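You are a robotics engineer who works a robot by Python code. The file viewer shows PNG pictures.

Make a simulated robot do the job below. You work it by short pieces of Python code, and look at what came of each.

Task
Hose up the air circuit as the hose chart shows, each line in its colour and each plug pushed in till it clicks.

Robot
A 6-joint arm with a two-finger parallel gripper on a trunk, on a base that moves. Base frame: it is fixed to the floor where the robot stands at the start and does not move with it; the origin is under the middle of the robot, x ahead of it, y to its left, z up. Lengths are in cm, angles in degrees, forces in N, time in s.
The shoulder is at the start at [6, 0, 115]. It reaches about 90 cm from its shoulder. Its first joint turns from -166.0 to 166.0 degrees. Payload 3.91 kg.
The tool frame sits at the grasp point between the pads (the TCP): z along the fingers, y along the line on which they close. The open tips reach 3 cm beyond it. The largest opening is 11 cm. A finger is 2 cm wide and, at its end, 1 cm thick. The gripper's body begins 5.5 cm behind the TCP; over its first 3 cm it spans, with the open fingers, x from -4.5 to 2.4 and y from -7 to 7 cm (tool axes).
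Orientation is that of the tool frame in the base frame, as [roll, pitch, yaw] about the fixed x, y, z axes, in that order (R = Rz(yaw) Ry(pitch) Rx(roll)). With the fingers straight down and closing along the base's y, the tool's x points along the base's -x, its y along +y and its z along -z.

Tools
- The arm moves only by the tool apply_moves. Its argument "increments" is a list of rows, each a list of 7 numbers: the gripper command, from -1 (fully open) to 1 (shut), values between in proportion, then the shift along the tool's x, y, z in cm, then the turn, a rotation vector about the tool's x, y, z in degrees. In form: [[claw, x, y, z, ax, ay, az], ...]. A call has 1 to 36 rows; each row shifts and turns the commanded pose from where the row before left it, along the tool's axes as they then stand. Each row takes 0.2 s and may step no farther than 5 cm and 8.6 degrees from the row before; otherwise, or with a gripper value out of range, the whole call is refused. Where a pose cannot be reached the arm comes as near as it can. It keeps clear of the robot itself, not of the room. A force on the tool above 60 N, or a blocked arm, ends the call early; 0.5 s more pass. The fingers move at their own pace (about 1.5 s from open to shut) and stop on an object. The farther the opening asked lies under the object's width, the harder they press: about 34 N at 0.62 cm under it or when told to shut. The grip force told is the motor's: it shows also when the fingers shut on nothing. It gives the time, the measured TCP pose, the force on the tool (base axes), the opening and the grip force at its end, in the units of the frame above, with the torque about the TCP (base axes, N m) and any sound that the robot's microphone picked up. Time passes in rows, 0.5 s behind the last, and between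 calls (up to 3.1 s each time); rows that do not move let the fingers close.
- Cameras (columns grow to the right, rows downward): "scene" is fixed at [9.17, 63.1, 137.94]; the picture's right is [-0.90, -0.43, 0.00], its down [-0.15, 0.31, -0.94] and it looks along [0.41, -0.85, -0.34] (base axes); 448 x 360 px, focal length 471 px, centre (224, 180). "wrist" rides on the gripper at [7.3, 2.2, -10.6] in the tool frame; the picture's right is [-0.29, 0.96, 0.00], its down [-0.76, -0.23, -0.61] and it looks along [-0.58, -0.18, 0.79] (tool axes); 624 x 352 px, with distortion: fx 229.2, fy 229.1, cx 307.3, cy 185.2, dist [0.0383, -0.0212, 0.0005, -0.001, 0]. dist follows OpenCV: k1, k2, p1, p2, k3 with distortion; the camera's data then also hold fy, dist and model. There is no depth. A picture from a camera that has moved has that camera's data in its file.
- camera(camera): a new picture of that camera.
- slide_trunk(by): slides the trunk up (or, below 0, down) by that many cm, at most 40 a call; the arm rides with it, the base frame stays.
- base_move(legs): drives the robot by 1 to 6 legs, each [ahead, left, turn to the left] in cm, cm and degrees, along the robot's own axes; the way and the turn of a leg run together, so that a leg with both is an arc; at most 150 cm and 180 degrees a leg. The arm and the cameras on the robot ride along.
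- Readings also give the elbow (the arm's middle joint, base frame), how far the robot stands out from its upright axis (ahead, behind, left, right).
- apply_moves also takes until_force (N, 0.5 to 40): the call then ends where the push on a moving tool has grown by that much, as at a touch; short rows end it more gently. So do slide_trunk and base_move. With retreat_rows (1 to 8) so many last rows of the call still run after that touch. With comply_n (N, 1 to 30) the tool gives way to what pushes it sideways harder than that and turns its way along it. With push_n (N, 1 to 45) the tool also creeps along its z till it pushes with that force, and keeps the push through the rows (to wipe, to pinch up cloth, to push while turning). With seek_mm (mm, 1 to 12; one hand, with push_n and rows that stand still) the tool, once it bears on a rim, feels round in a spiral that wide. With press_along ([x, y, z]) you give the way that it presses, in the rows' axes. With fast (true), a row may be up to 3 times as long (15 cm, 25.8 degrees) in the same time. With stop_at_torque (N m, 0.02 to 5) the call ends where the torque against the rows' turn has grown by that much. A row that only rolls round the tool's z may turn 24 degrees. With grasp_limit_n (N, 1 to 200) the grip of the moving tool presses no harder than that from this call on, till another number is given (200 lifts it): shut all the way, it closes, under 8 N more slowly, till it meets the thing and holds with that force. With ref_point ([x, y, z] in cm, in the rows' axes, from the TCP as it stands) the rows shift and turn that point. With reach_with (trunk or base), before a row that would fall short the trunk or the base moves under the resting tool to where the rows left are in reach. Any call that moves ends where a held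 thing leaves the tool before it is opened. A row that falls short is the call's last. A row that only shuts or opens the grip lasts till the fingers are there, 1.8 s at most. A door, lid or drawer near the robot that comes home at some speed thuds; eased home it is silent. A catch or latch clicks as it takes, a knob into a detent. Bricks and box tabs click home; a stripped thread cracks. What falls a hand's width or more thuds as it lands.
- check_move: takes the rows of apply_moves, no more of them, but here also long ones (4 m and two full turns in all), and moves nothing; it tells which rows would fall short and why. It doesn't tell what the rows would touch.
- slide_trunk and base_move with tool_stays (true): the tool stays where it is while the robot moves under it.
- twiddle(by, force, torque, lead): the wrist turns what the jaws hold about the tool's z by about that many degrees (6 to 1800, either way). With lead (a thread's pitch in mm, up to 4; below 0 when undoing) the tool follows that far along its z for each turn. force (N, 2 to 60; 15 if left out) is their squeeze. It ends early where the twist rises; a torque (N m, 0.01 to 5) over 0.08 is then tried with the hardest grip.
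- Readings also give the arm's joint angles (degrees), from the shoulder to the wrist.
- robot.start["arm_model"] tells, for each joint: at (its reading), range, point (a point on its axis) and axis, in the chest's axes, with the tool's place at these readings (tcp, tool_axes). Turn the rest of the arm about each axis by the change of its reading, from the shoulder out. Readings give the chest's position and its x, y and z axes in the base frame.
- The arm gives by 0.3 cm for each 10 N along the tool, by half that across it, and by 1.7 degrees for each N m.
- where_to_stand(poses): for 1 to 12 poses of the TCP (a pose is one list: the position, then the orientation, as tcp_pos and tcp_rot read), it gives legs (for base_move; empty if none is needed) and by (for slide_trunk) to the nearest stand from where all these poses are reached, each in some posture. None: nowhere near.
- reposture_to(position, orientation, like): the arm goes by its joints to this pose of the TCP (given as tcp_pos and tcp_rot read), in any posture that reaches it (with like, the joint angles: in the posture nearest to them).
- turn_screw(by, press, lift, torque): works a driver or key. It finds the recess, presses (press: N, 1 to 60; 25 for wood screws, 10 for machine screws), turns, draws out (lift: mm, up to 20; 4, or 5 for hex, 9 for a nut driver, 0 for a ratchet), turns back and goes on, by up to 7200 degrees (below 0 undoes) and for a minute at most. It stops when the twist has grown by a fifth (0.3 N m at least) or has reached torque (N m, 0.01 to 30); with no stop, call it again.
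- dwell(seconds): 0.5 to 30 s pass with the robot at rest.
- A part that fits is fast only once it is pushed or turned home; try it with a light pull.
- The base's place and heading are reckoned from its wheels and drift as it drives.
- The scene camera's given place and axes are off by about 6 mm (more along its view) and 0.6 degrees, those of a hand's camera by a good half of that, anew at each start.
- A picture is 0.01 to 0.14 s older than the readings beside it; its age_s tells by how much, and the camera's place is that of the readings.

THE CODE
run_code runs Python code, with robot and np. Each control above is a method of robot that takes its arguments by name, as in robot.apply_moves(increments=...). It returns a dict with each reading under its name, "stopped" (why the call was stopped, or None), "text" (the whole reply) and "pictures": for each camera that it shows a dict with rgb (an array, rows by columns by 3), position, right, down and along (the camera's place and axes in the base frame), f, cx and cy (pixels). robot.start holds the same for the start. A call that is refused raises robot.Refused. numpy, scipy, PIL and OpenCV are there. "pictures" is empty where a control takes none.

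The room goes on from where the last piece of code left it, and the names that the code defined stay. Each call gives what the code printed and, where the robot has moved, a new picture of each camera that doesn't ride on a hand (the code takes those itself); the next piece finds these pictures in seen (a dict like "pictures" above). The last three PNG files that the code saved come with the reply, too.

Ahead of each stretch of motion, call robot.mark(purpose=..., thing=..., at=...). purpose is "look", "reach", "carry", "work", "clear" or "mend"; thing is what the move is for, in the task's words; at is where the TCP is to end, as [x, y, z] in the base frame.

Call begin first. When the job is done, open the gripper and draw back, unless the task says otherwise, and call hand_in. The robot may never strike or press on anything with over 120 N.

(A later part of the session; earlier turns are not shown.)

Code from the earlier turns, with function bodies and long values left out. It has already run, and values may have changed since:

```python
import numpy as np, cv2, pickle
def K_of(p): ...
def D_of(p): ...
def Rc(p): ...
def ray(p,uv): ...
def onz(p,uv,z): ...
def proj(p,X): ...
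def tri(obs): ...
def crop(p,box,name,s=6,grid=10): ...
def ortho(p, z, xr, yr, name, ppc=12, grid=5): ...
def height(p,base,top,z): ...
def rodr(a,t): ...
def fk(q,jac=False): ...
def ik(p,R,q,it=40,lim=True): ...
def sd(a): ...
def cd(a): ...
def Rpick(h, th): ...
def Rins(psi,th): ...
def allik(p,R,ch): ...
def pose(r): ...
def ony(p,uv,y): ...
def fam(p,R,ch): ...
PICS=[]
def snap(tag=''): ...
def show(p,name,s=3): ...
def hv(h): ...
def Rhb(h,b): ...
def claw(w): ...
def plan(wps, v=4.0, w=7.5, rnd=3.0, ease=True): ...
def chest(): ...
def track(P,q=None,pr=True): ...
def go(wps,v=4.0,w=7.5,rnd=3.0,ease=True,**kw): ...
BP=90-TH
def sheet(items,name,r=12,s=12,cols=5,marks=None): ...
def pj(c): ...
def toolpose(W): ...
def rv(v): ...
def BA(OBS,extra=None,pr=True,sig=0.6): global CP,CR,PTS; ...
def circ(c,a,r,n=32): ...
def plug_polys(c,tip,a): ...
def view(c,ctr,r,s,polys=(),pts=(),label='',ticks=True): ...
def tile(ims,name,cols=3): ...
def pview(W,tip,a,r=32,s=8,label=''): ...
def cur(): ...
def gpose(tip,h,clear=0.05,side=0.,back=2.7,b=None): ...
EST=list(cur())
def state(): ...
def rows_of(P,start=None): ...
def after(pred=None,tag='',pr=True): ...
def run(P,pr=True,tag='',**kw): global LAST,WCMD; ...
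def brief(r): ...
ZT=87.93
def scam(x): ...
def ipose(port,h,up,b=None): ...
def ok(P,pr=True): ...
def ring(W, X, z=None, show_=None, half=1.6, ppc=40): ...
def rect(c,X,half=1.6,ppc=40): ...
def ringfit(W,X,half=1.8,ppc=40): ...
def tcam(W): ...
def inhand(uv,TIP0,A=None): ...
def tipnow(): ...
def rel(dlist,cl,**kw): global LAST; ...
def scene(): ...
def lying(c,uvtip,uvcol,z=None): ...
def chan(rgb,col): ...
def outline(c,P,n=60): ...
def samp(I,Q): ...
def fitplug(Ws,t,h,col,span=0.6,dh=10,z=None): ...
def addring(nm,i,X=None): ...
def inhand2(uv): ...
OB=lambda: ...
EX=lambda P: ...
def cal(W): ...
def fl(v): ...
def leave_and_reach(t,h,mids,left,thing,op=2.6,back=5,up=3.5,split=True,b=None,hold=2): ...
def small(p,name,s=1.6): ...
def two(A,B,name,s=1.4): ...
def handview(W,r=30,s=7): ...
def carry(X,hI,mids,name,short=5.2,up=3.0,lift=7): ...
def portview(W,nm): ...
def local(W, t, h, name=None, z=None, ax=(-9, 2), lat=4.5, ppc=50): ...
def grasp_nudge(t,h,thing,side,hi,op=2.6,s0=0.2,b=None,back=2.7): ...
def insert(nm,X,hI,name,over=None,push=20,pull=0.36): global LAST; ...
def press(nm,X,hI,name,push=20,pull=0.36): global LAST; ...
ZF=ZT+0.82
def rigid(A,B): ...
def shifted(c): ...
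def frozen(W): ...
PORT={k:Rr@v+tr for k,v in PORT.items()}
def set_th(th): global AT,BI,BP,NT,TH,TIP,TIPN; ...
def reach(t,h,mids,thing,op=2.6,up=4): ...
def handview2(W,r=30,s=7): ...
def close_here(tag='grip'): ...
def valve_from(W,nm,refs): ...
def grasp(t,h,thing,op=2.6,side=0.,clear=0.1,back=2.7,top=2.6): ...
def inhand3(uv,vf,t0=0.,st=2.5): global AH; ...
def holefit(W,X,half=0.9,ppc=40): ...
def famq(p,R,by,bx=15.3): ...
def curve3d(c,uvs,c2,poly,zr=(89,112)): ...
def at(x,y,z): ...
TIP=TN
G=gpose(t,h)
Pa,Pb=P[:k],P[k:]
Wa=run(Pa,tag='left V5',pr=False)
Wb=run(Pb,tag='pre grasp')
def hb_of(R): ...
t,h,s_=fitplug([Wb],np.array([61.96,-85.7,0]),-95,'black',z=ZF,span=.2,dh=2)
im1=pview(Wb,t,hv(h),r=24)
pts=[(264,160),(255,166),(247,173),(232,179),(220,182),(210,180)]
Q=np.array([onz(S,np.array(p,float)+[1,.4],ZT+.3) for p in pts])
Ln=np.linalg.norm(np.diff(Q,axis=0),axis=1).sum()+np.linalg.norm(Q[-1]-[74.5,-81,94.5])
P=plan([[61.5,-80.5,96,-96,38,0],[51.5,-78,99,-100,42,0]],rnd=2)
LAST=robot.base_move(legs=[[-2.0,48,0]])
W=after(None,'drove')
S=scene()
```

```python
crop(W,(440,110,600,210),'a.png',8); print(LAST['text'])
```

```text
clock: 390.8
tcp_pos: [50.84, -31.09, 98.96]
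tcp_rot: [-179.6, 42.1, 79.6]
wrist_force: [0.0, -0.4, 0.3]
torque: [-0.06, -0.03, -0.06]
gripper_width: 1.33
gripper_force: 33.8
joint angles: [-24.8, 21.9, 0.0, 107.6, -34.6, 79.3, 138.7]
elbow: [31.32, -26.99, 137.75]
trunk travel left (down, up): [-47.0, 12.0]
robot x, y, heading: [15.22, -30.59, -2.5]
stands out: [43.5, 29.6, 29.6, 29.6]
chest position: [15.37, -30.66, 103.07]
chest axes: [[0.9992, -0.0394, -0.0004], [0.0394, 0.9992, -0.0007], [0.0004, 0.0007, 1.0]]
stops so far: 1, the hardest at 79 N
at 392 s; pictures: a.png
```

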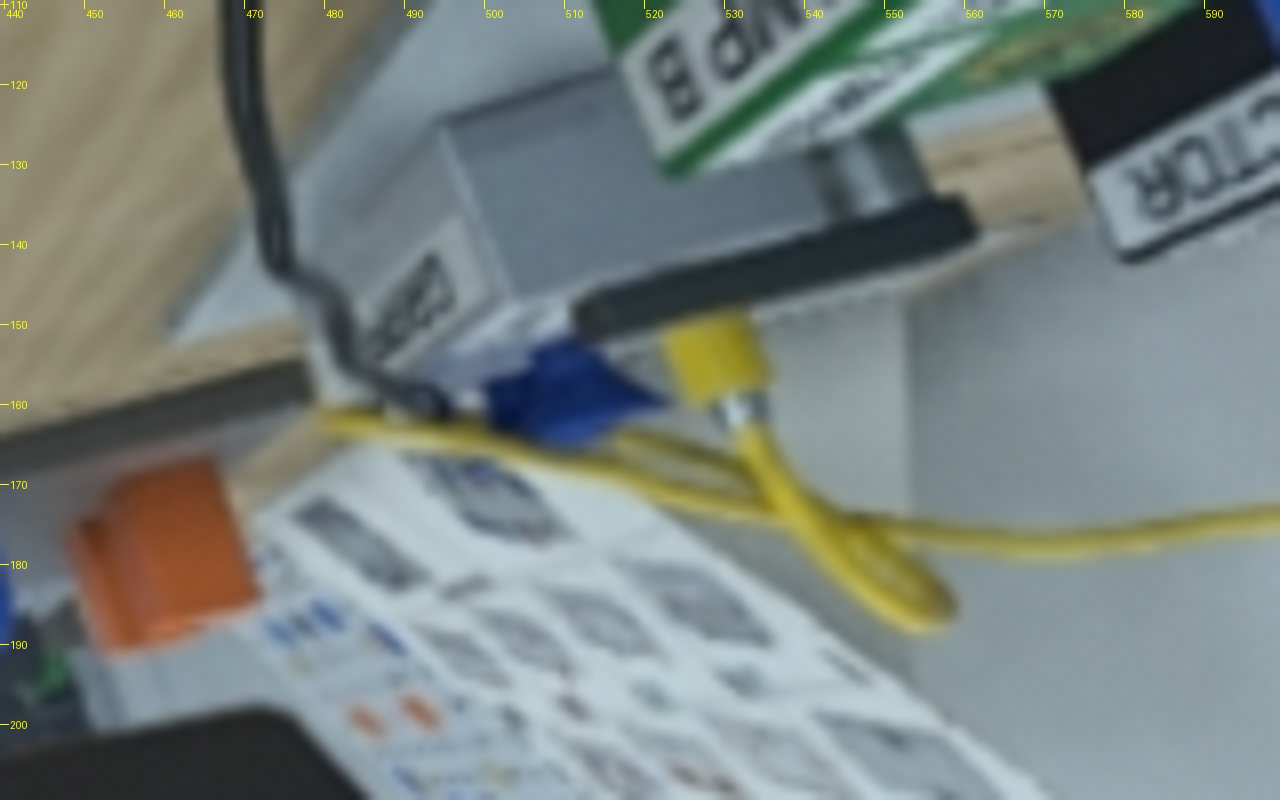

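```python
robot.mark(purpose='mend',thing='draw the black hose out of the yellow loop',at=[43,-6,96])
P=plan([[47.3,-20,96,-100,44,0]],v=2.0,ease=False); ok(P)
W=run(P,until_force=4,tag='drag1')
small(W,'a.png',1.6); crop(W,(400,90,580,210),'b.png',6); S=scene(); crop(S,(170,100,330,230),'c.png',6)
```

```text
rows 7 err 0.00 min [-44.  22. 104. -35.  79. 139.] max [-25.  30. 108. -26.  84. 153.] step [3. 1. 1. 1. 1. 3.] end [-44.  30. 104. -26.  84. 153.]
clock: 397.9 | wrist_force: [-0.6, 0.3, -0.2] | torque: [-0.01, -0.01, 0.01] | gripper_width: 1.33 | gripper_force: 34.4 | joint angles: [-43.8, 29.7, 0.0, 103.8, -25.8, 84.2, 153.3] | stops so far: 1, the hardest at 79 N | hb [-100.1   44.2] | stopped: None
   pic 153 est [ 47.22 -19.99  96.03] tcp [ 47.16 -19.97  96.11] cam [ 47.11 -19.99  96.03] pred [ 47.3 -20.   96. ]
at 398 s; pictures: scene, a.png, b.png, c.png
```

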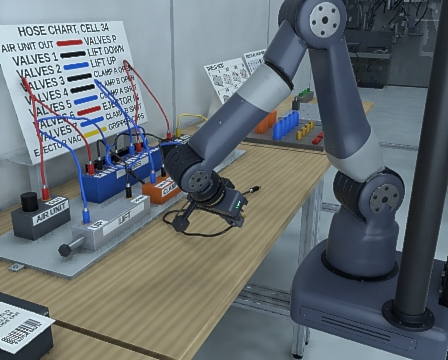

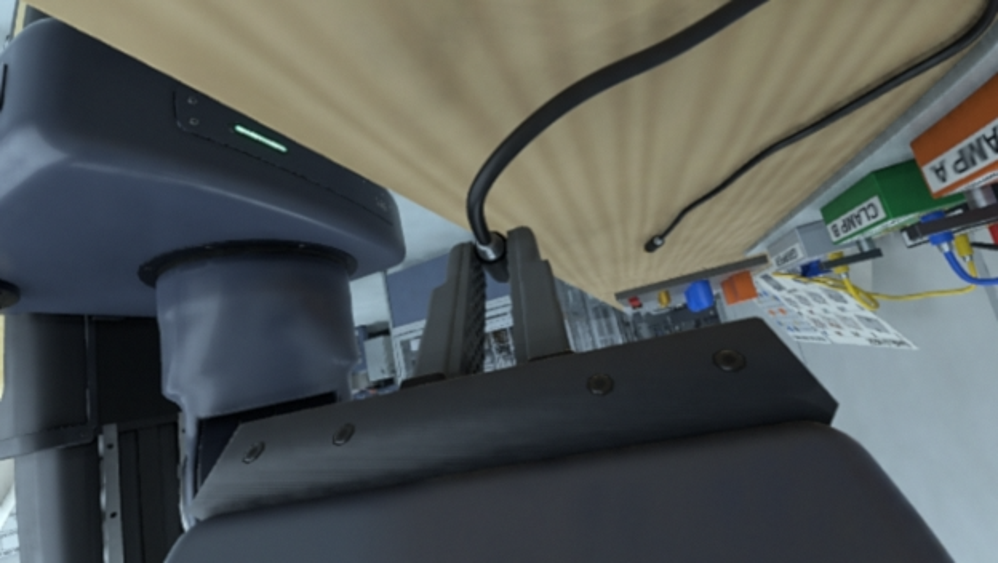

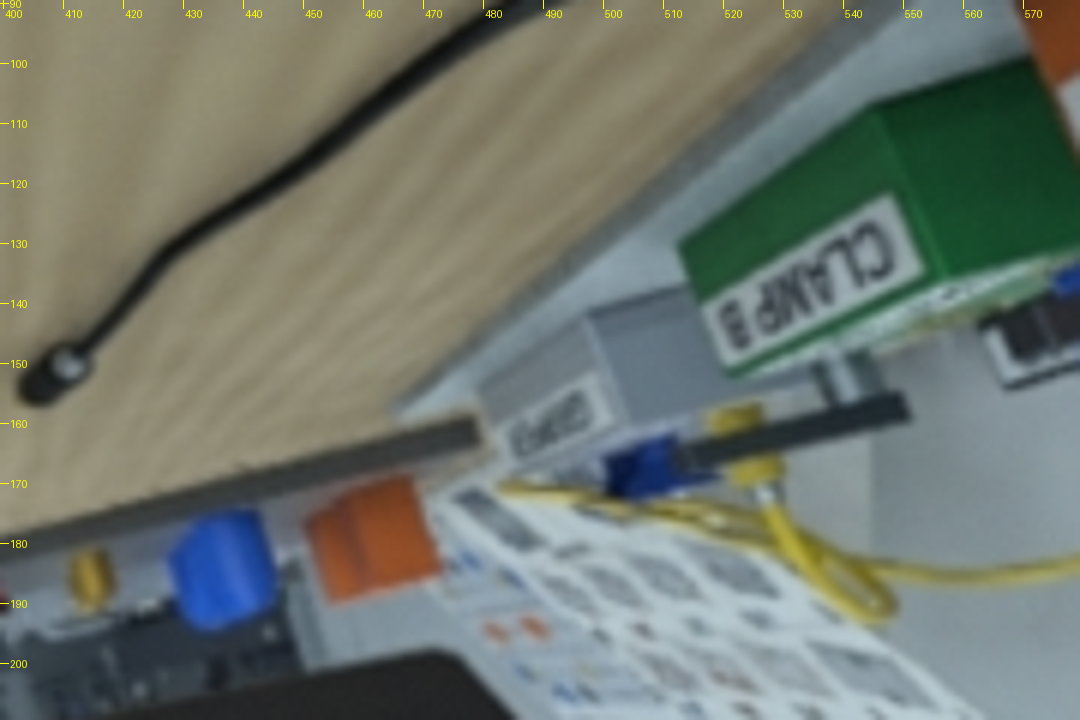

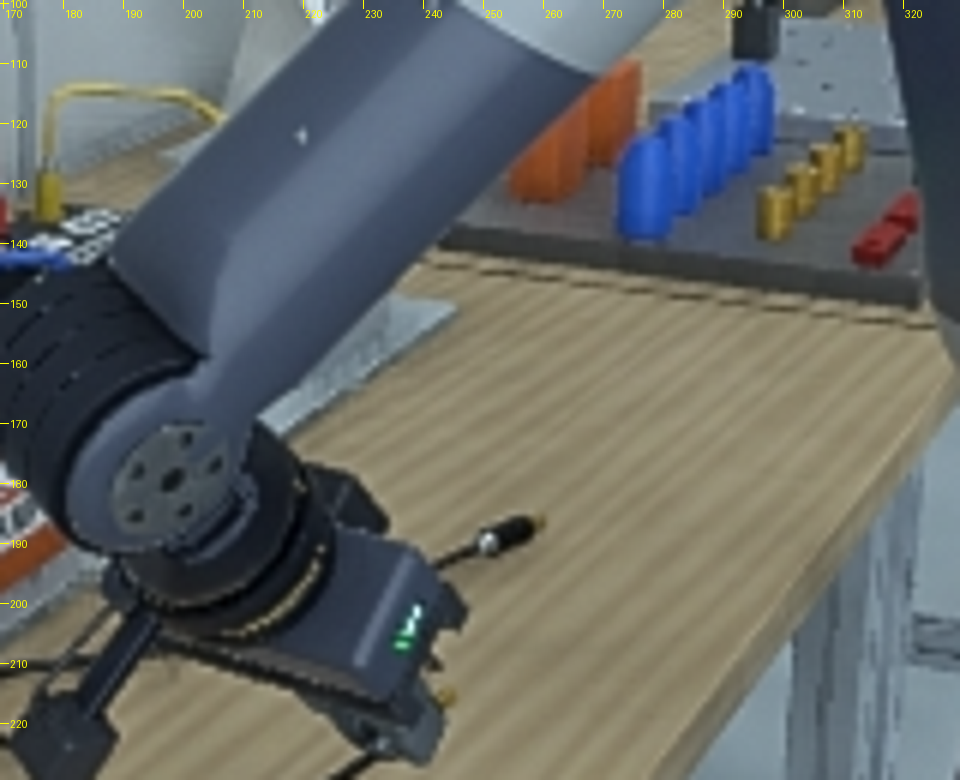

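```python
print(lying(S,np.array([259.5,186])+[.7,.3],np.array([250,190.2])+[.7,.3],z=ZT+.7))
hI=-186
W=carry(PORT['BOPEN'],hI,[[52,-38,106,-135,5],[60,-54,106,-172,-36]],'black plug, CLAMP B OPEN',lift=6)
X0,im=portview(W,'BOPEN'); Xh,sc=holefit(W,X0); print(Xh,sc)
small(W,'a.png',2); tile([im,handview(W)],'b.png'); S=scene(); crop(S,(130,110,330,250),'c.png',5)
```

```text
(array([ 55.09, -56.49,  88.63]), np.float64(-105.15559786889426), np.float64(4.506742743257015))
rows 19 err 0.01 min [-44.   7.  97. -26.  24.  84.] max [ 39.  30. 104.  77.  89. 153.] step [ 9.  6.  2. 15.  8.  9.] end [34. 30. 97. 77. 24. 84.]
clock: 402.8 | wrist_force: [0.1, -0.3, 0.3] | torque: [-0.01, -0.02, -0.03] | gripper_width: 1.33 | gripper_force: 34.2 | joint angles: [33.6, 30.1, 0.0, 96.2, 76.9, 24.1, 84.6] | stops so far: 1, the hardest at 79 N | hb [-185.7  -52.1] | stopped: None
   pic 154 est [ 70.49 -56.63 101.1 ] tcp [ 70.62 -56.54 101.03] cam [ 70.67 -56.56 101.08] pred [ 70.34 -56.7  101.14]
BOPEN ring [ 77.47 -57.71  93.55] vs [ 77.78 -57.47  93.55] r0 0.975 score 15.9
[ 77.46 -57.7   93.55] 53.7443144346346
at 403 s; pictures: scene, a.png, b.png, c.png
```

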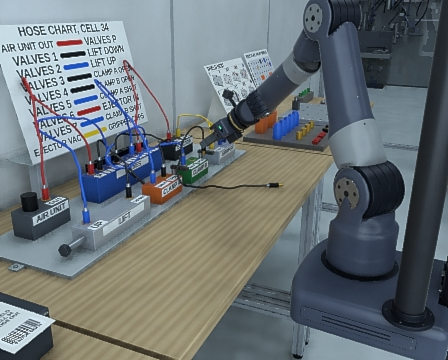

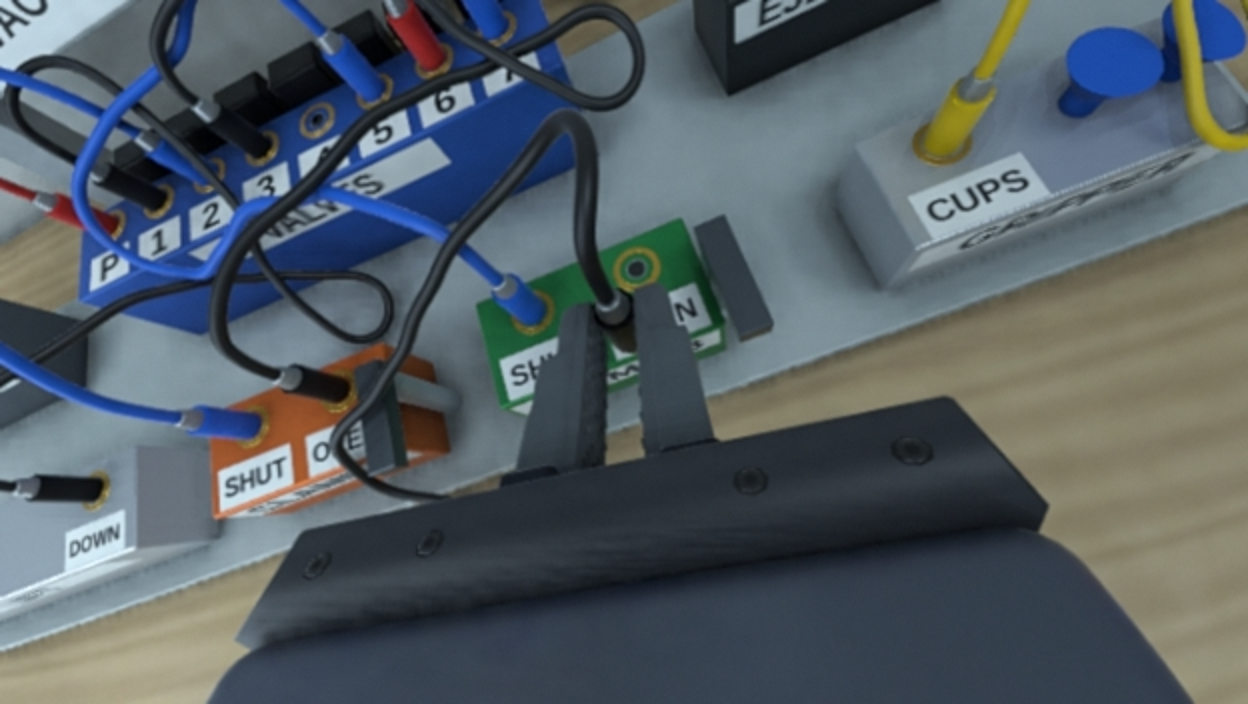

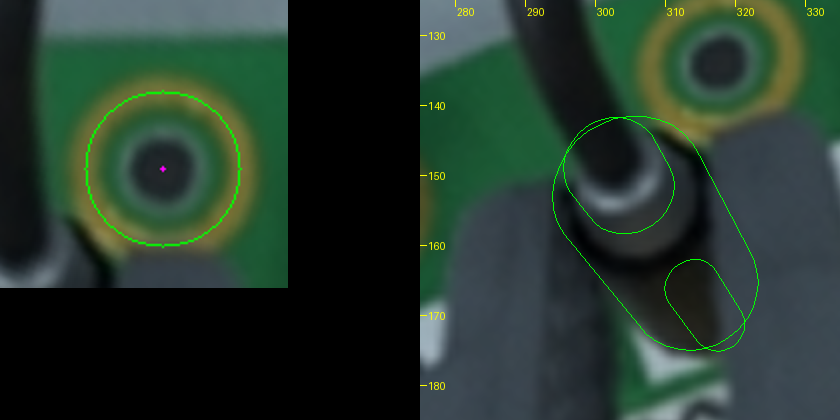

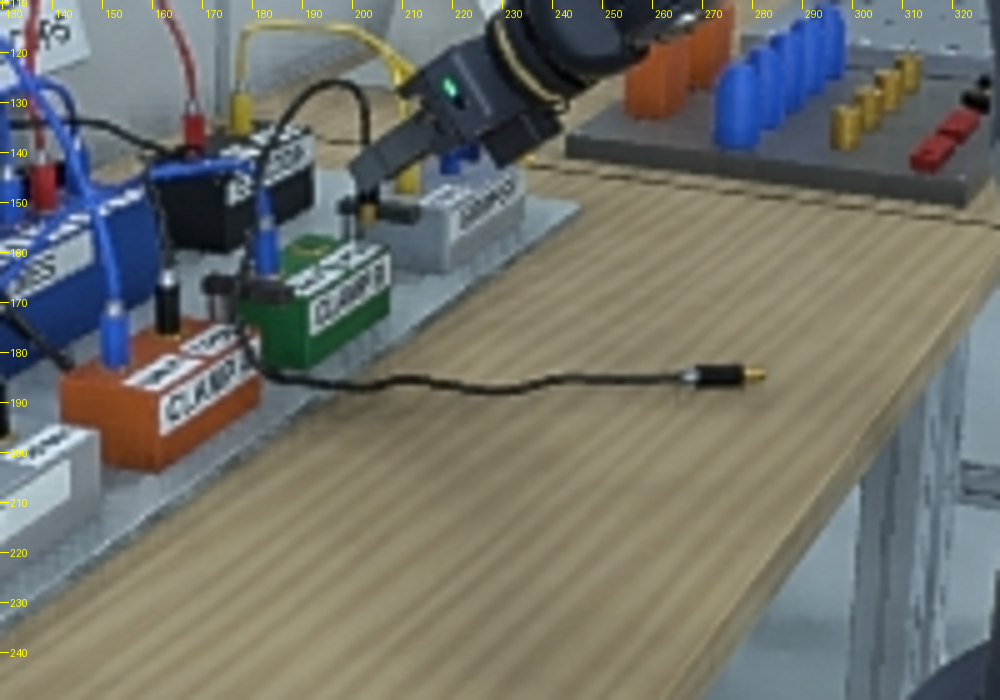

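```python
TN=inhand3(np.array([305.5,153.2]),176.0); print(TIP,TN); TIP=TN
X=np.array([77.42,-57.7,93.55])
W=insert('BOPEN',X,hI,'black plug, CLAMP B OPEN')
small(W,'a.png',2); S=scene(); crop(S,(140,120,300,220),'c.png',7)
```

```text
inhand axial,perp,y,tilt [ 0.17  0.01  0.   -0.21]
[-2.22 -0.01  4.62] [-2.35 -0.01  4.73]
over [0.07 0.01 0.37] F [-0.5, -1.4, 0.0]
3.2 s ['wrist_force: [-0.5, -0.9, 1.2]', 'gripper_width: 1.33', 'the tool went since the first touch: [-0.13, -0.07, -1.43]', 'heard: snap', 'stopped in row 10: it sank and bears again, or is held from two sides; the commanded pose is now the measured one'] [-186.4  -55.9] tip [ 0.28 -0.06 -1.01]
PULL [-2.22, 1.29, -4.6] tip [ 0.32 -0.09 -1.04] []
at 408 s; pictures: scene, a.png, c.png
```

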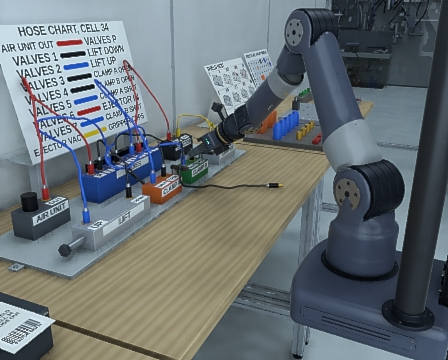

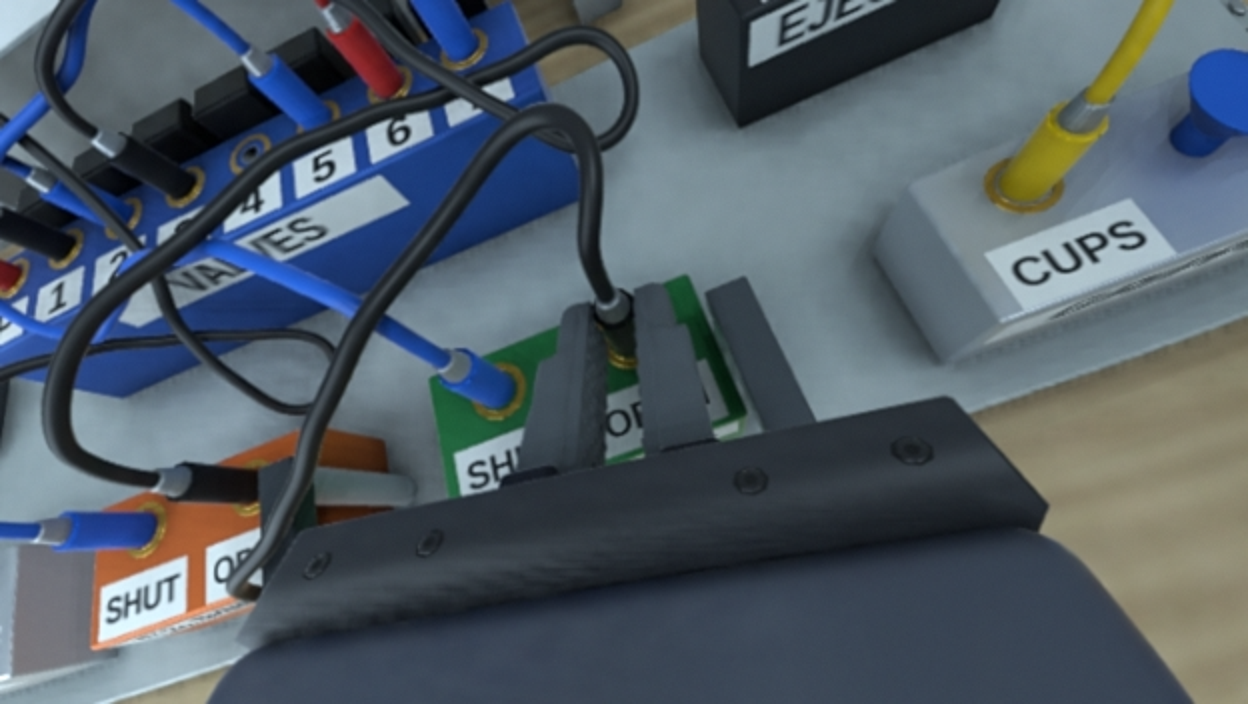

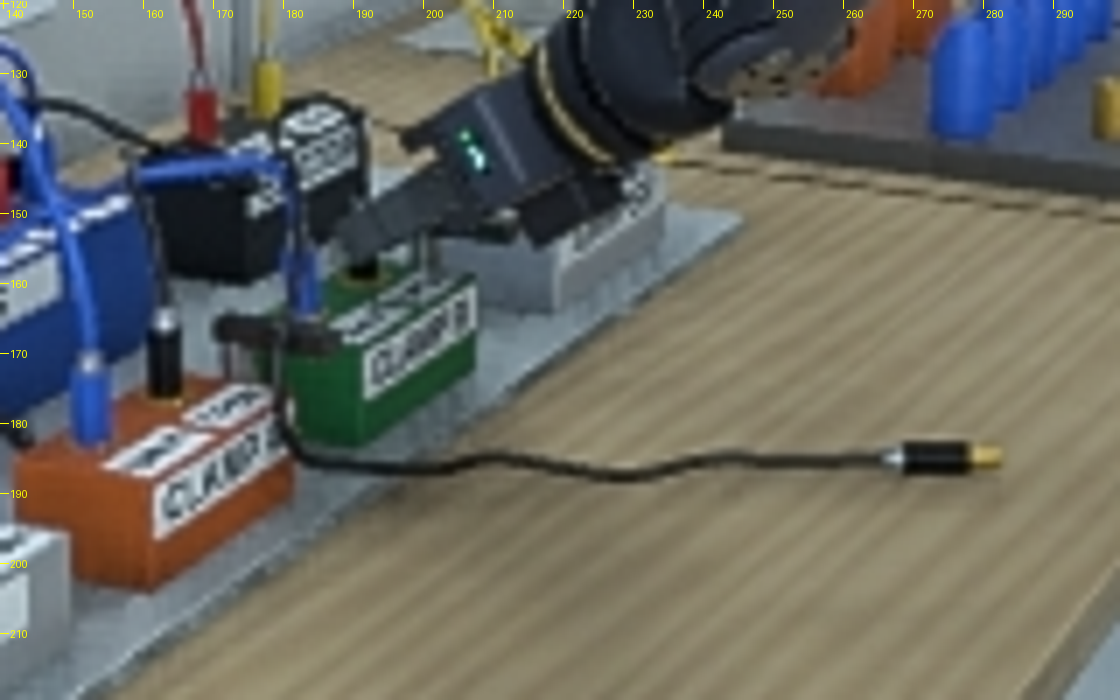

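```python
print(lying(S,np.array([282.5,184.8])+[.7,.3],np.array([266.3,185.2])+[.7,.3],z=ZT+.7))
c1=cal(PICS[154])
for uv in [(200,175),(185,200),(170,218),(172,230),(185,242),(200,247),(222,249)]:
    print(uv,[ (z,np.round(onz(c1,np.array(uv,float),z)[:2],1).tolist(),np.round(np.ravel(proj(S,onz(c1,np.array(uv,float),z)))-[1.5,.5]).tolist()) for z in (97,95,93,91)])
print('arm tip',[np.round(onz(c1,np.array(uv,float),95.8),1) for uv in [(183,237),(195,235),(178,182)]])
```

```text
(array([ 49.42, -60.43,  88.63]), np.float64(-149.5163830544985), np.float64(4.7981463499263945))
(200, 175) [(97, [76.0, -47.0], [179.0, 157.0]), (95, [77.1, -45.6], [173.0, 165.0]), (93, [78.2, -44.2], [168.0, 172.0]), (91, [79.4, -42.8], [162.0, 180.0])]
(185, 200) [(97, [74.3, -45.2], [181.0, 160.0]), (95, [75.2, -43.6], [176.0, 168.0]), (93, [76.1, -42.0], [170.0, 176.0]), (91, [77.0, -40.4], [165.0, 184.0])]
(170, 218) [(97, [73.2, -43.6], [182.0, 162.0]), (95, [74.0, -41.8], [176.0, 170.0]), (93, [74.7, -40.0], [170.0, 179.0]), (91, [75.5, -38.2], [165.0, 187.0])]
(172, 230) [(97, [72.1, -43.6], [185.0, 162.0]), (95, [72.7, -41.9], [180.0, 171.0]), (93, [73.4, -40.1], [175.0, 179.0]), (91, [74.0, -38.3], [170.0, 188.0])]
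(185, 242) [(97, [70.7, -44.7], [191.0, 162.0]), (95, [71.2, -43.1], [187.0, 170.0]), (93, [71.7, -41.4], [183.0, 179.0]), (91, [72.2, -39.8], [178.0, 187.0])]
(200, 247) [(97, [69.9, -46.0], [196.0, 161.0]), (95, [70.3, -44.5], [192.0, 169.0]), (93, [70.7, -43.0], [189.0, 178.0]), (91, [71.1, -41.5], [185.0, 186.0])]
(222, 249) [(97, [69.2, -47.8], [201.0, 160.0]), (95, [69.5, -46.6], [198.0, 168.0]), (93, [69.8, -45.3], [195.0, 176.0]), (91, [70.2, -44.0], [192.0, 183.0])]
arm tip [array([ 71.5, -43.6,  95.8]), array([ 71.3, -44.8,  95.8]), array([ 76.8, -43.8,  95.8])]
at 408 s; pictures: none, as the robot has not moved
```

```python
set_th(52); c,Cr=chest()
t=np.array([49.2,-60.6,ZT+.68]); h=-149.5
print(famq(gpose(t,h),Rhb(h,BP),-30.6))
Wa,Wb=leave_and_reach(t,h,[[63,-56.5,105,-175,-32],[55.5,-57,103,-155,18]],'black plug, CLAMP B OPEN','black plug, VALVES 4')
two(Wa,Wb,'a.png')
print(fitplug([Wb],t,h,'black',z=ZF,span=1.0))
local(Wb,t,h,'b.png',z=ZT+.7)
```

```text
[[24, 45, 85, -32, 76, 138]]
rows 18 err 0.02 min [ 22.  22.  79. -31.  22.  66.] max [ 38.  42.  97.  97.  81. 137.] step [ 2.  6.  3. 23.  8. 19.] end [ 22.  42.  82. -31.  81. 137.]
clock: 413.5 | wrist_force: [0.1, -0.5, 0.1] | torque: [-0.01, -0.03, 0.01] | gripper_width: 2.53 | gripper_force: 0.1 | joint angles: [22.5, 41.7, 0.0, 82.6, -30.4, 80.9, 137.1] | stops so far: 1, the hardest at 79 N | hb [-149.8   37.7] | stopped: None
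   pic 159 est [ 54.35 -57.52  94.48] tcp [ 54.29 -57.39  94.51] cam [ 54.3  -57.64  94.49] pred [ 54.41 -57.53  94.46]
(array([ 49.06, -61.35,  88.75]), np.float64(-153.98961837455133), np.float64(0.4707264034933021))
at 413 s; pictures: scene, a.png, b.png
```

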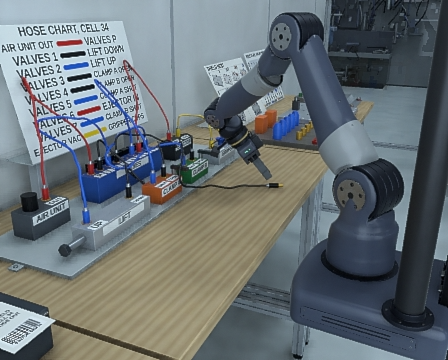

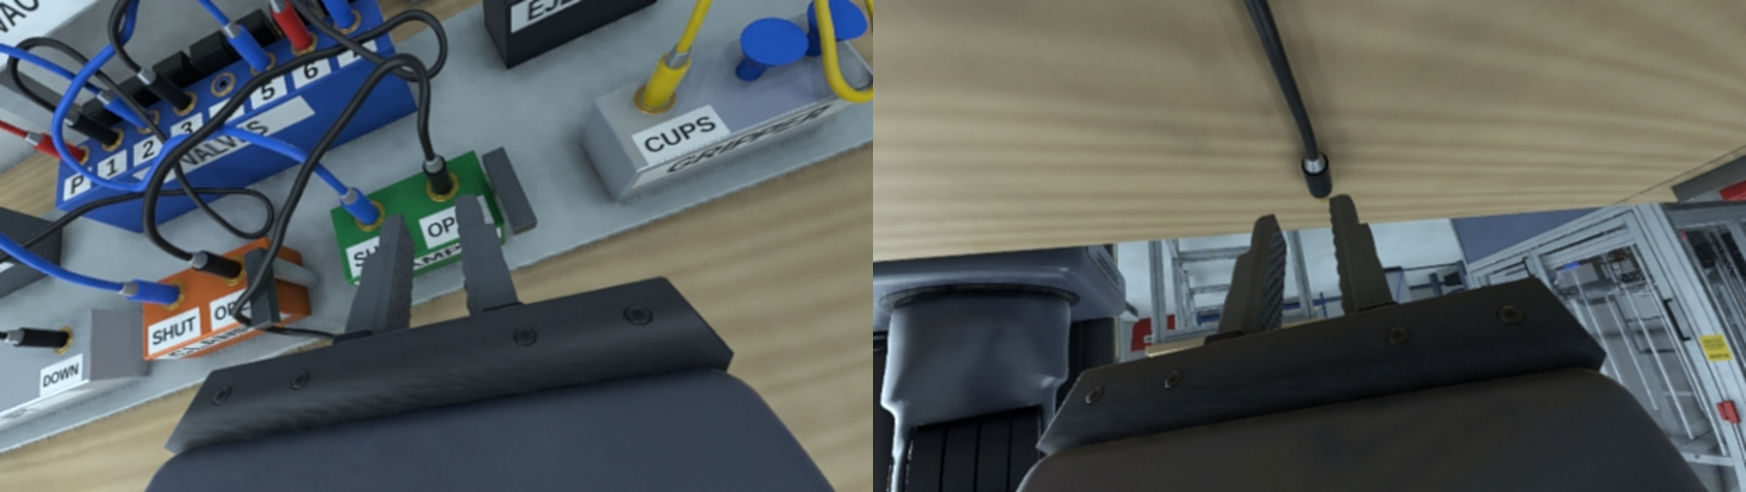

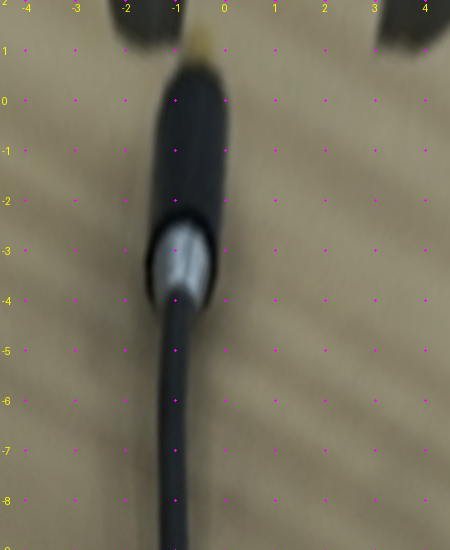

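```python
t,h,s_=fitplug([Wb],np.array([49.06,-61.35,0]),-154,'black',z=ZF,span=.2,dh=2); print(t,h,s_)
im1=pview(Wb,t,hv(h),r=24)
W=grasp(t,h,'black plug, VALVES 4')
tile([im1,handview(W),view(cal(Wa),(312,125),26,8)],'a.png'); S=scene(); crop(S,(90,110,300,230),'c.png',6)
```

```text
[ 49.06 -61.35  88.75] -154.0132600356037 0.470718820754169
F [0.5, 0.2, 0.1] None
clock: 416.6 | wrist_force: [0.8, 0.6, 1.9] | torque: [0.0, 0.0, -0.03] | gripper_width: 1.36 | gripper_force: 34.1 | joint angles: [25.5, 46.0, 0.0, 81.9, -30.4, 78.4, 139.5] | stops so far: 1, the hardest at 79 N | hb [-153.8   37.8] | stopped: None
   pic 161 est [ 53.21 -59.3   91.15] tcp [ 53.24 -59.19  91.19] cam [ 53.24 -59.35  91.22] pred [ 53.19 -59.32  91.09]
lowest corner z 88.16589807208696
at 417 s; pictures: scene, a.png, c.png
```

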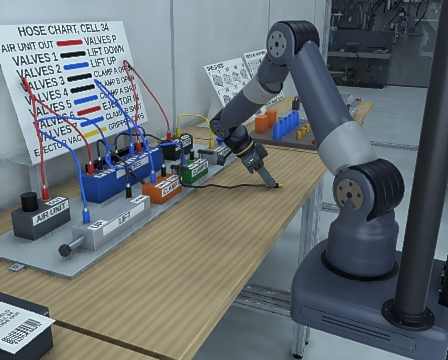

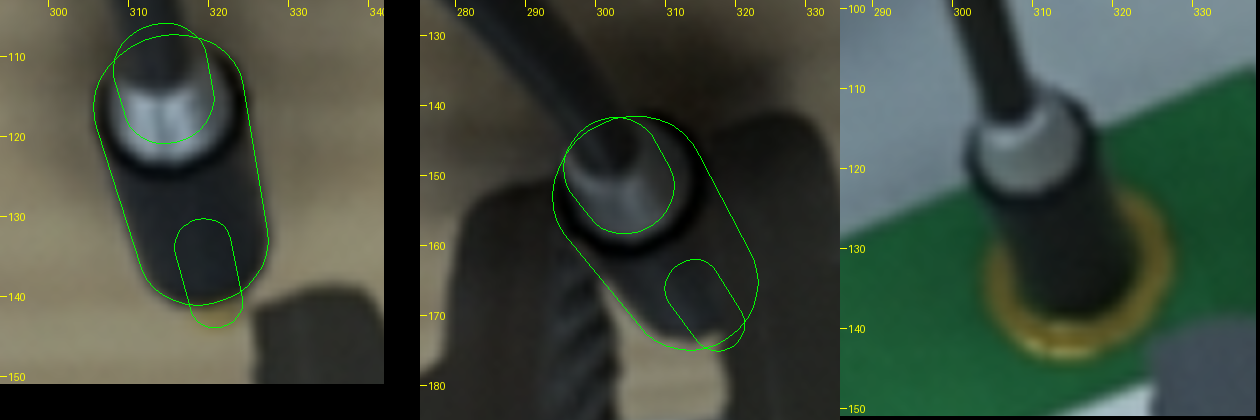

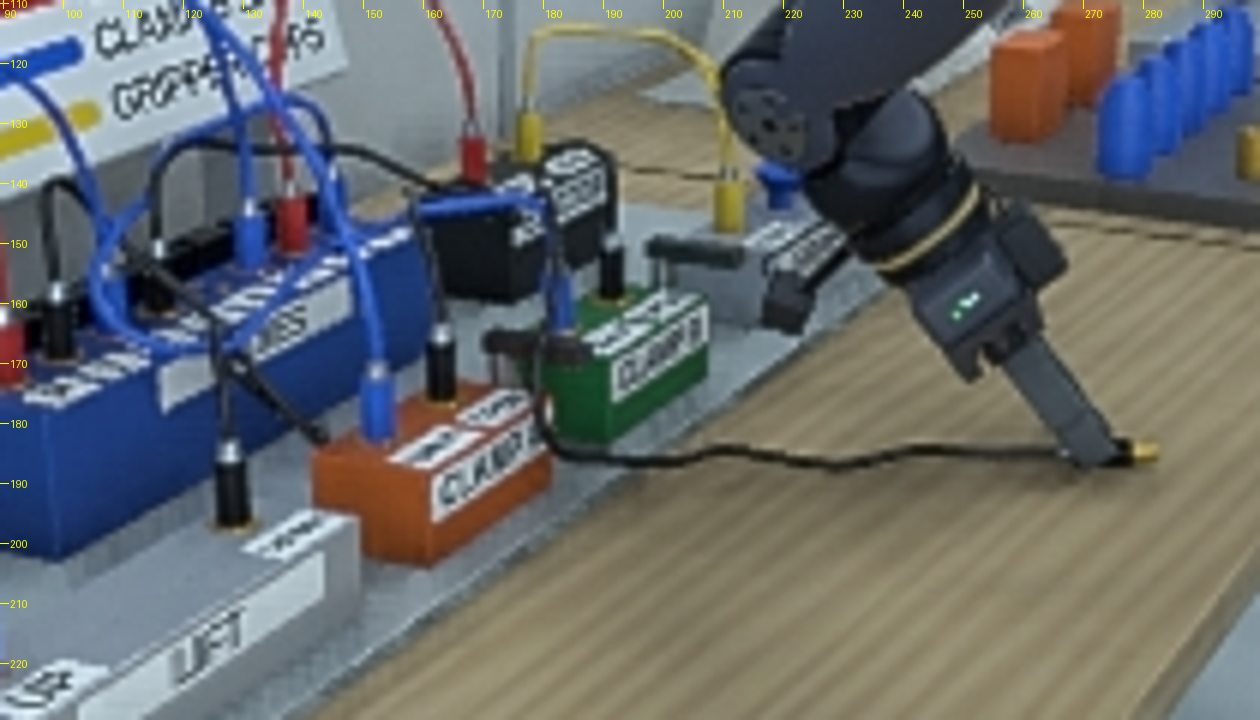

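```python
hI=-174
PORT['V4o']=PORT['V4'].copy(); PORT['V4']=PORT['V4o']+[-.3,-.15,0]
W=carry(PORT['V4'],hI,[[59,-49,111,-163,-3],[73,-44.5,115,-171,-40]],'black plug, VALVES 4',short=5.0,up=6.0,lift=8)
small(W,'a.png',2); S=scene(); crop(S,(70,80,270,220),'b.png',6)
ims=[]
for nm in ('V3','V4','V5','V6'):
    Q,im=portview(W,nm); ims.append(im)
tile(ims+[handview(W)],'c.png',5)
```

```text
rows 16 err 0.00 min [ 15.  17.  74. -30.  26. 124.] max [ 26.  46.  82.  45.  86. 140.] step [2. 5. 2. 6. 8. 5.] end [ 15.  37.  74.  45.  26. 124.]
clock: 420.4 | wrist_force: [-0.3, 0.4, 0.5] | torque: [-0.02, 0.02, 0.02] | gripper_width: 1.36 | gripper_force: 33.9 | joint angles: [15.0, 36.5, 0.0, 74.6, 44.8, 25.9, 123.4] | stops so far: 1, the hardest at 79 N | hb [-174.2  -52.2] | stopped: None
   pic 162 est [ 84.8  -44.09 106.6 ] tcp [ 84.72 -44.23 106.66] cam [ 84.82 -43.98 106.58] pred [ 84.84 -44.08 106.59]
V3 ring [ 92.18 -39.49  95.99] vs [ 92.27 -39.33  95.99] r0 0.975 score 2.2
V4 ring [ 92.34 -43.32  95.99] vs [ 92.08 -43.3   95.99] r0 0.925 score 1.6
V5 ring [ 92.35 -47.12  95.99] vs [ 92.48 -46.98  95.99] r0 0.975 score 5.4
V6 ring [ 92.46 -50.92  95.99] vs [ 92.62 -50.81  95.99] r0 0.950 score 8.0
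at 422 s; pictures: scene, a.png, b.png
```

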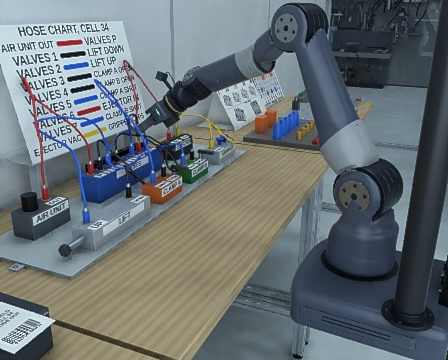

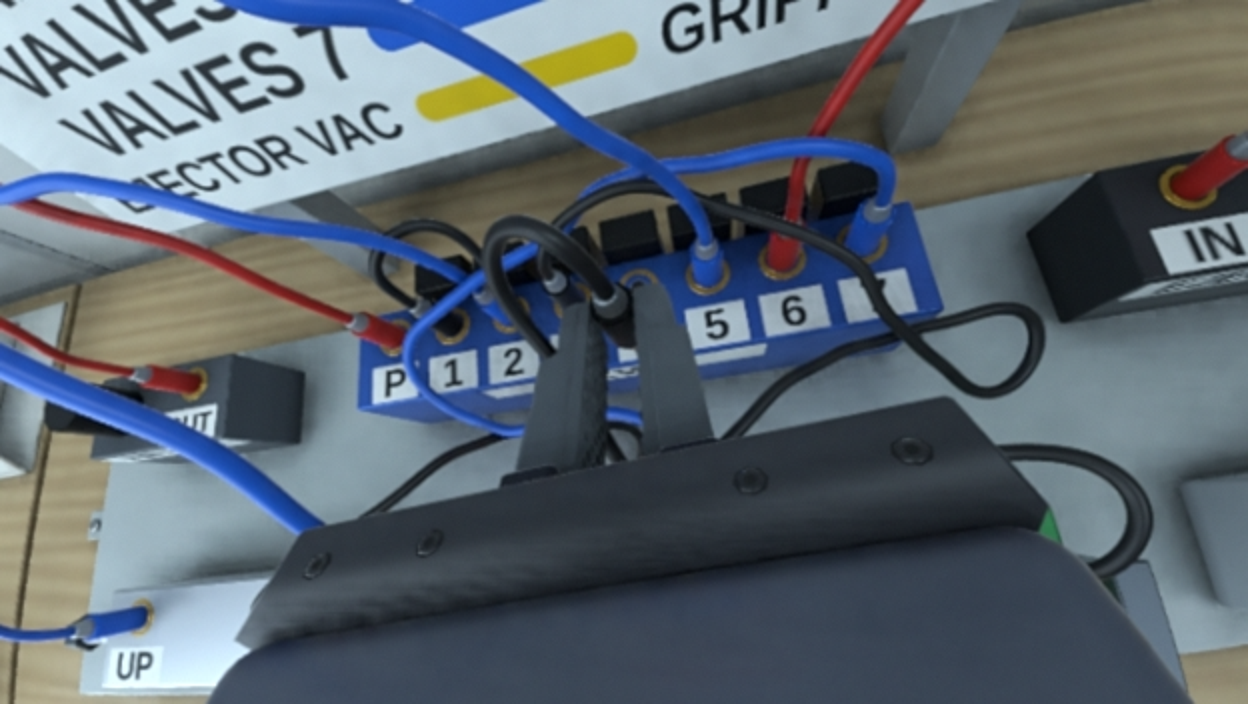

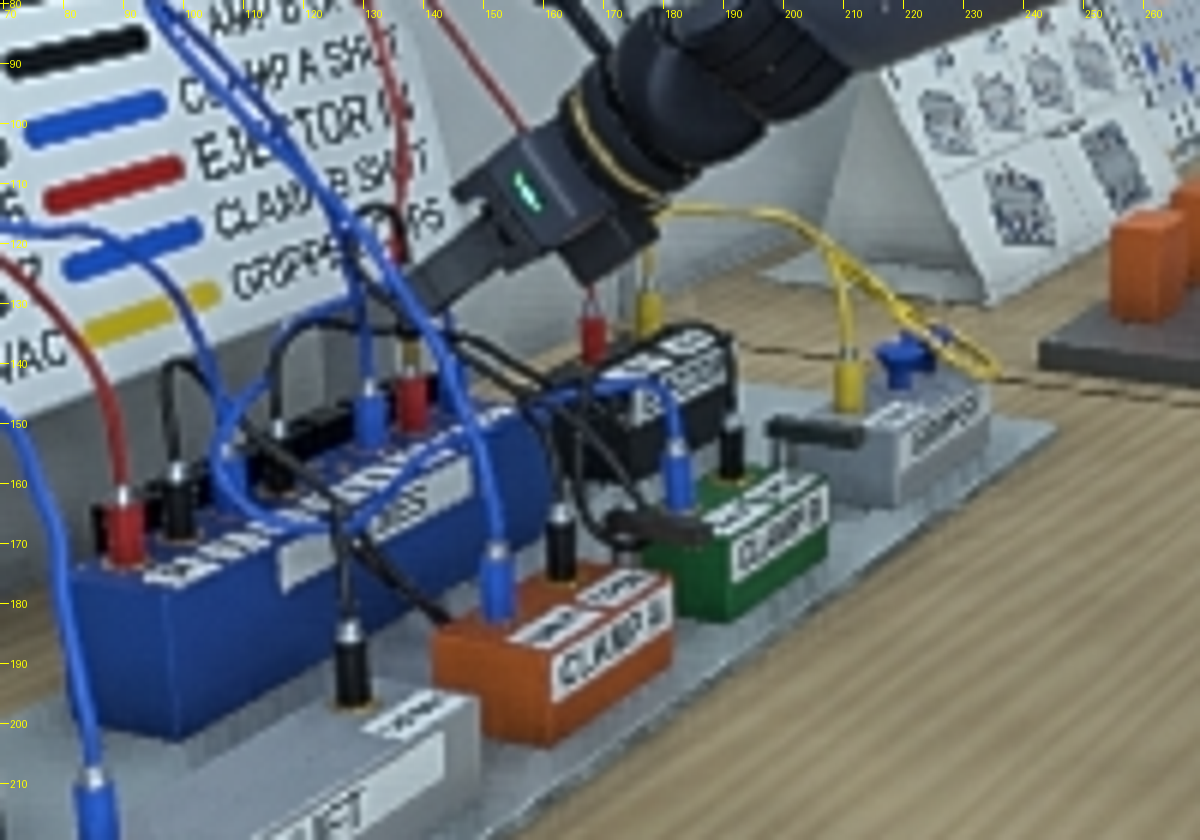

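```python
acc=np.mean([scene()['rgb'].astype(float) for _ in range(6)],0)
S2=dict(S); S2['rgb']=np.clip(255*(acc/255)**0.7,0,255).astype(np.uint8)
crop(S2,(145,125,205,185),'a.png',16)
tile(ims+[handview(W)],'c.png',5)
```

```text
at 427 s; pictures: a.png
```

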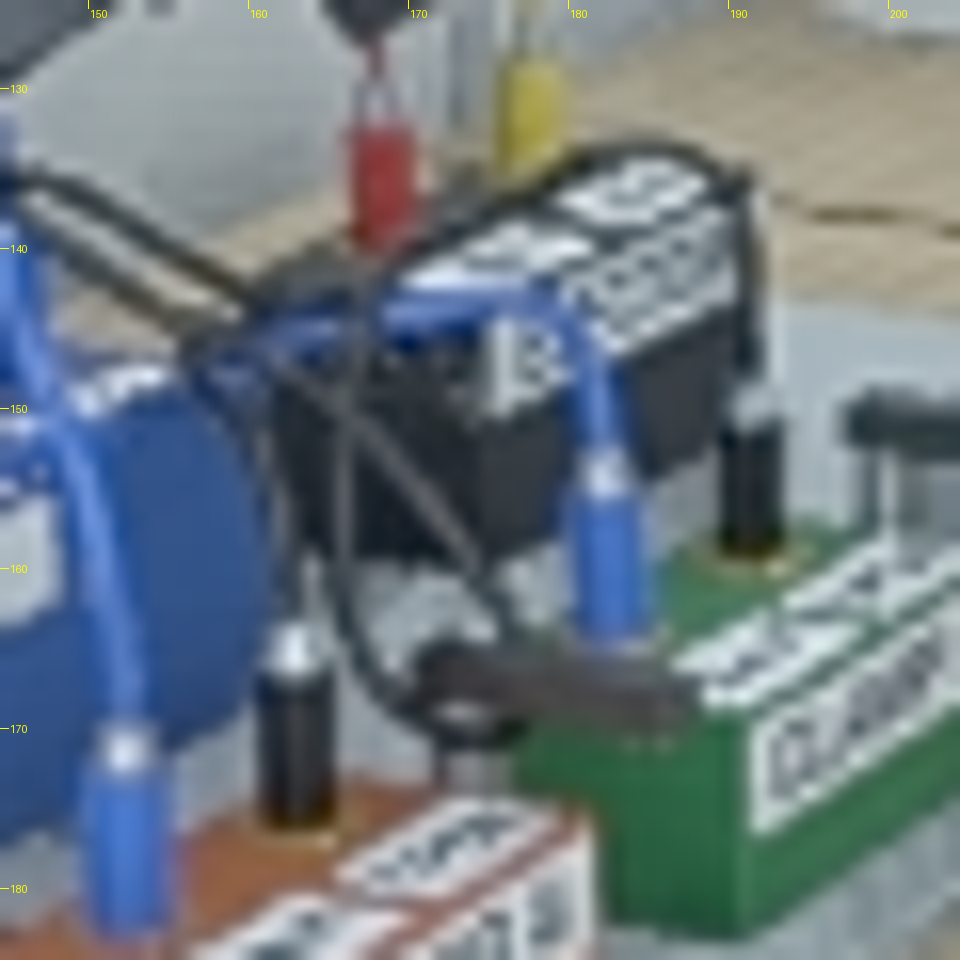

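```python
P=plan([[79,-45,109.5,-174,-50,0],[66,-46,108,-176,-28,0],[53,-42,101,-182,10,0],[49.5,-36.5,100,-186,22,0]],rnd=3); ok(P)
robot.mark(purpose='mend',thing='free the black hose from the arm of CLAMP A',at=fl(P[-1][:3]))
W=run(P,tag='unhook')
small(W,'a.png',1.6); S=scene(); S2=dict(S); S2['rgb']=np.clip(255*(S['rgb']/255.)**0.75,0,255).astype(np.uint8); crop(S2,(130,115,260,225),'b.png',8)
```

```text
rows 13 err 1.61 min [  8.  15.  75.  -3.  26. 123.] max [ 21.  36. 102.  45.  82. 172.] step [4. 5. 4. 7. 6. 6.] end [  8.  18. 102.  -1.  82. 172.]
Traceback (most recent call last):
  File "code130", line 1, in <module>
    P=plan([[79,-45,109.5,-174,-50,0],[66,-46,108,-176,-28,0],[53,-42,101,-182,10,0],[49.5,-36.5,100,-186,22,0]],rnd=3); ok(P)
                                                                                                                         ~~^^^
  File "code19", line 5, in ok
    if e>0.15 or 'every row is in reach' not in t: raise Exception('not ok: %.2f %s'%(e,t))
                                                   ^^^^^^^^^^^^^^^^^^^^^^^^^^^^^^^^^^^^^^^^
Exception: not ok: 1.61 would fall short: row 13 (row 13: joint 6 at its end (1 is at the shoulder); short by 2.1 cm and 4.0 degrees; no clear posture reaches the last pose from here; it does with the base 7.1 cm ahead and 7.1 to the left; it does with the tool turned by [14.0, -1.0, -6.0] degrees about the base axes; with reach_with the robot looks for a place from which the rows are in reach)
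at 431 s; pictures: scene
```

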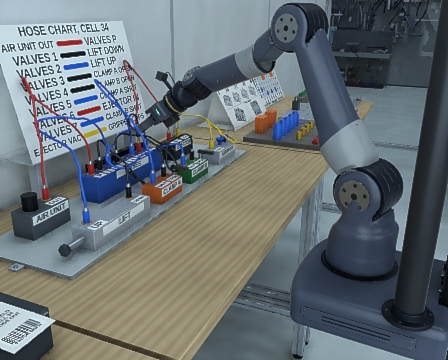

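```python
P=plan([[79,-45,109.5,-174,-50,0],[66,-46,108,-172,-28,0],[53,-42,101,-170,10,0],[49.5,-36.5,100,-168,22,0]],rnd=3); ok(P)
robot.mark(purpose='mend',thing='free the black hose from the arm of CLAMP A',at=fl(P[-1][:3]))
W=run(P,tag='unhook')
small(W,'a.png',1.6); S=scene(); S2=dict(S); S2['rgb']=np.clip(255*(S['rgb']/255.)**0.75,0,255).astype(np.uint8); crop(S2,(130,115,260,225),'b.png',8)
```

```text
rows 13 err 0.00 min [  4.  15.  75.  -7.  26. 123.] max [ 22.  36. 102.  45.  81. 164.] step [5. 5. 4. 7. 6. 5.] end [  4.  18. 102.  -7.  81. 164.]
clock: 437.5 | wrist_force: [0.3, -0.3, -0.1] | torque: [-0.01, -0.02, -0.01] | gripper_width: 1.36 | gripper_force: 34.3 | joint angles: [4.0, 18.1, 0.0, 102.5, -6.8, 80.2, 164.4] | stops so far: 1, the hardest at 79 N | hb [-168.3   21.7] | stopped: None
   pic 163 est [ 49.53 -36.54  99.91] tcp [ 49.61 -36.56  99.81] cam [ 49.49 -36.61  99.84] pred [ 49.5 -36.5 100. ]
at 438 s; pictures: scene, a.png, b.png
```

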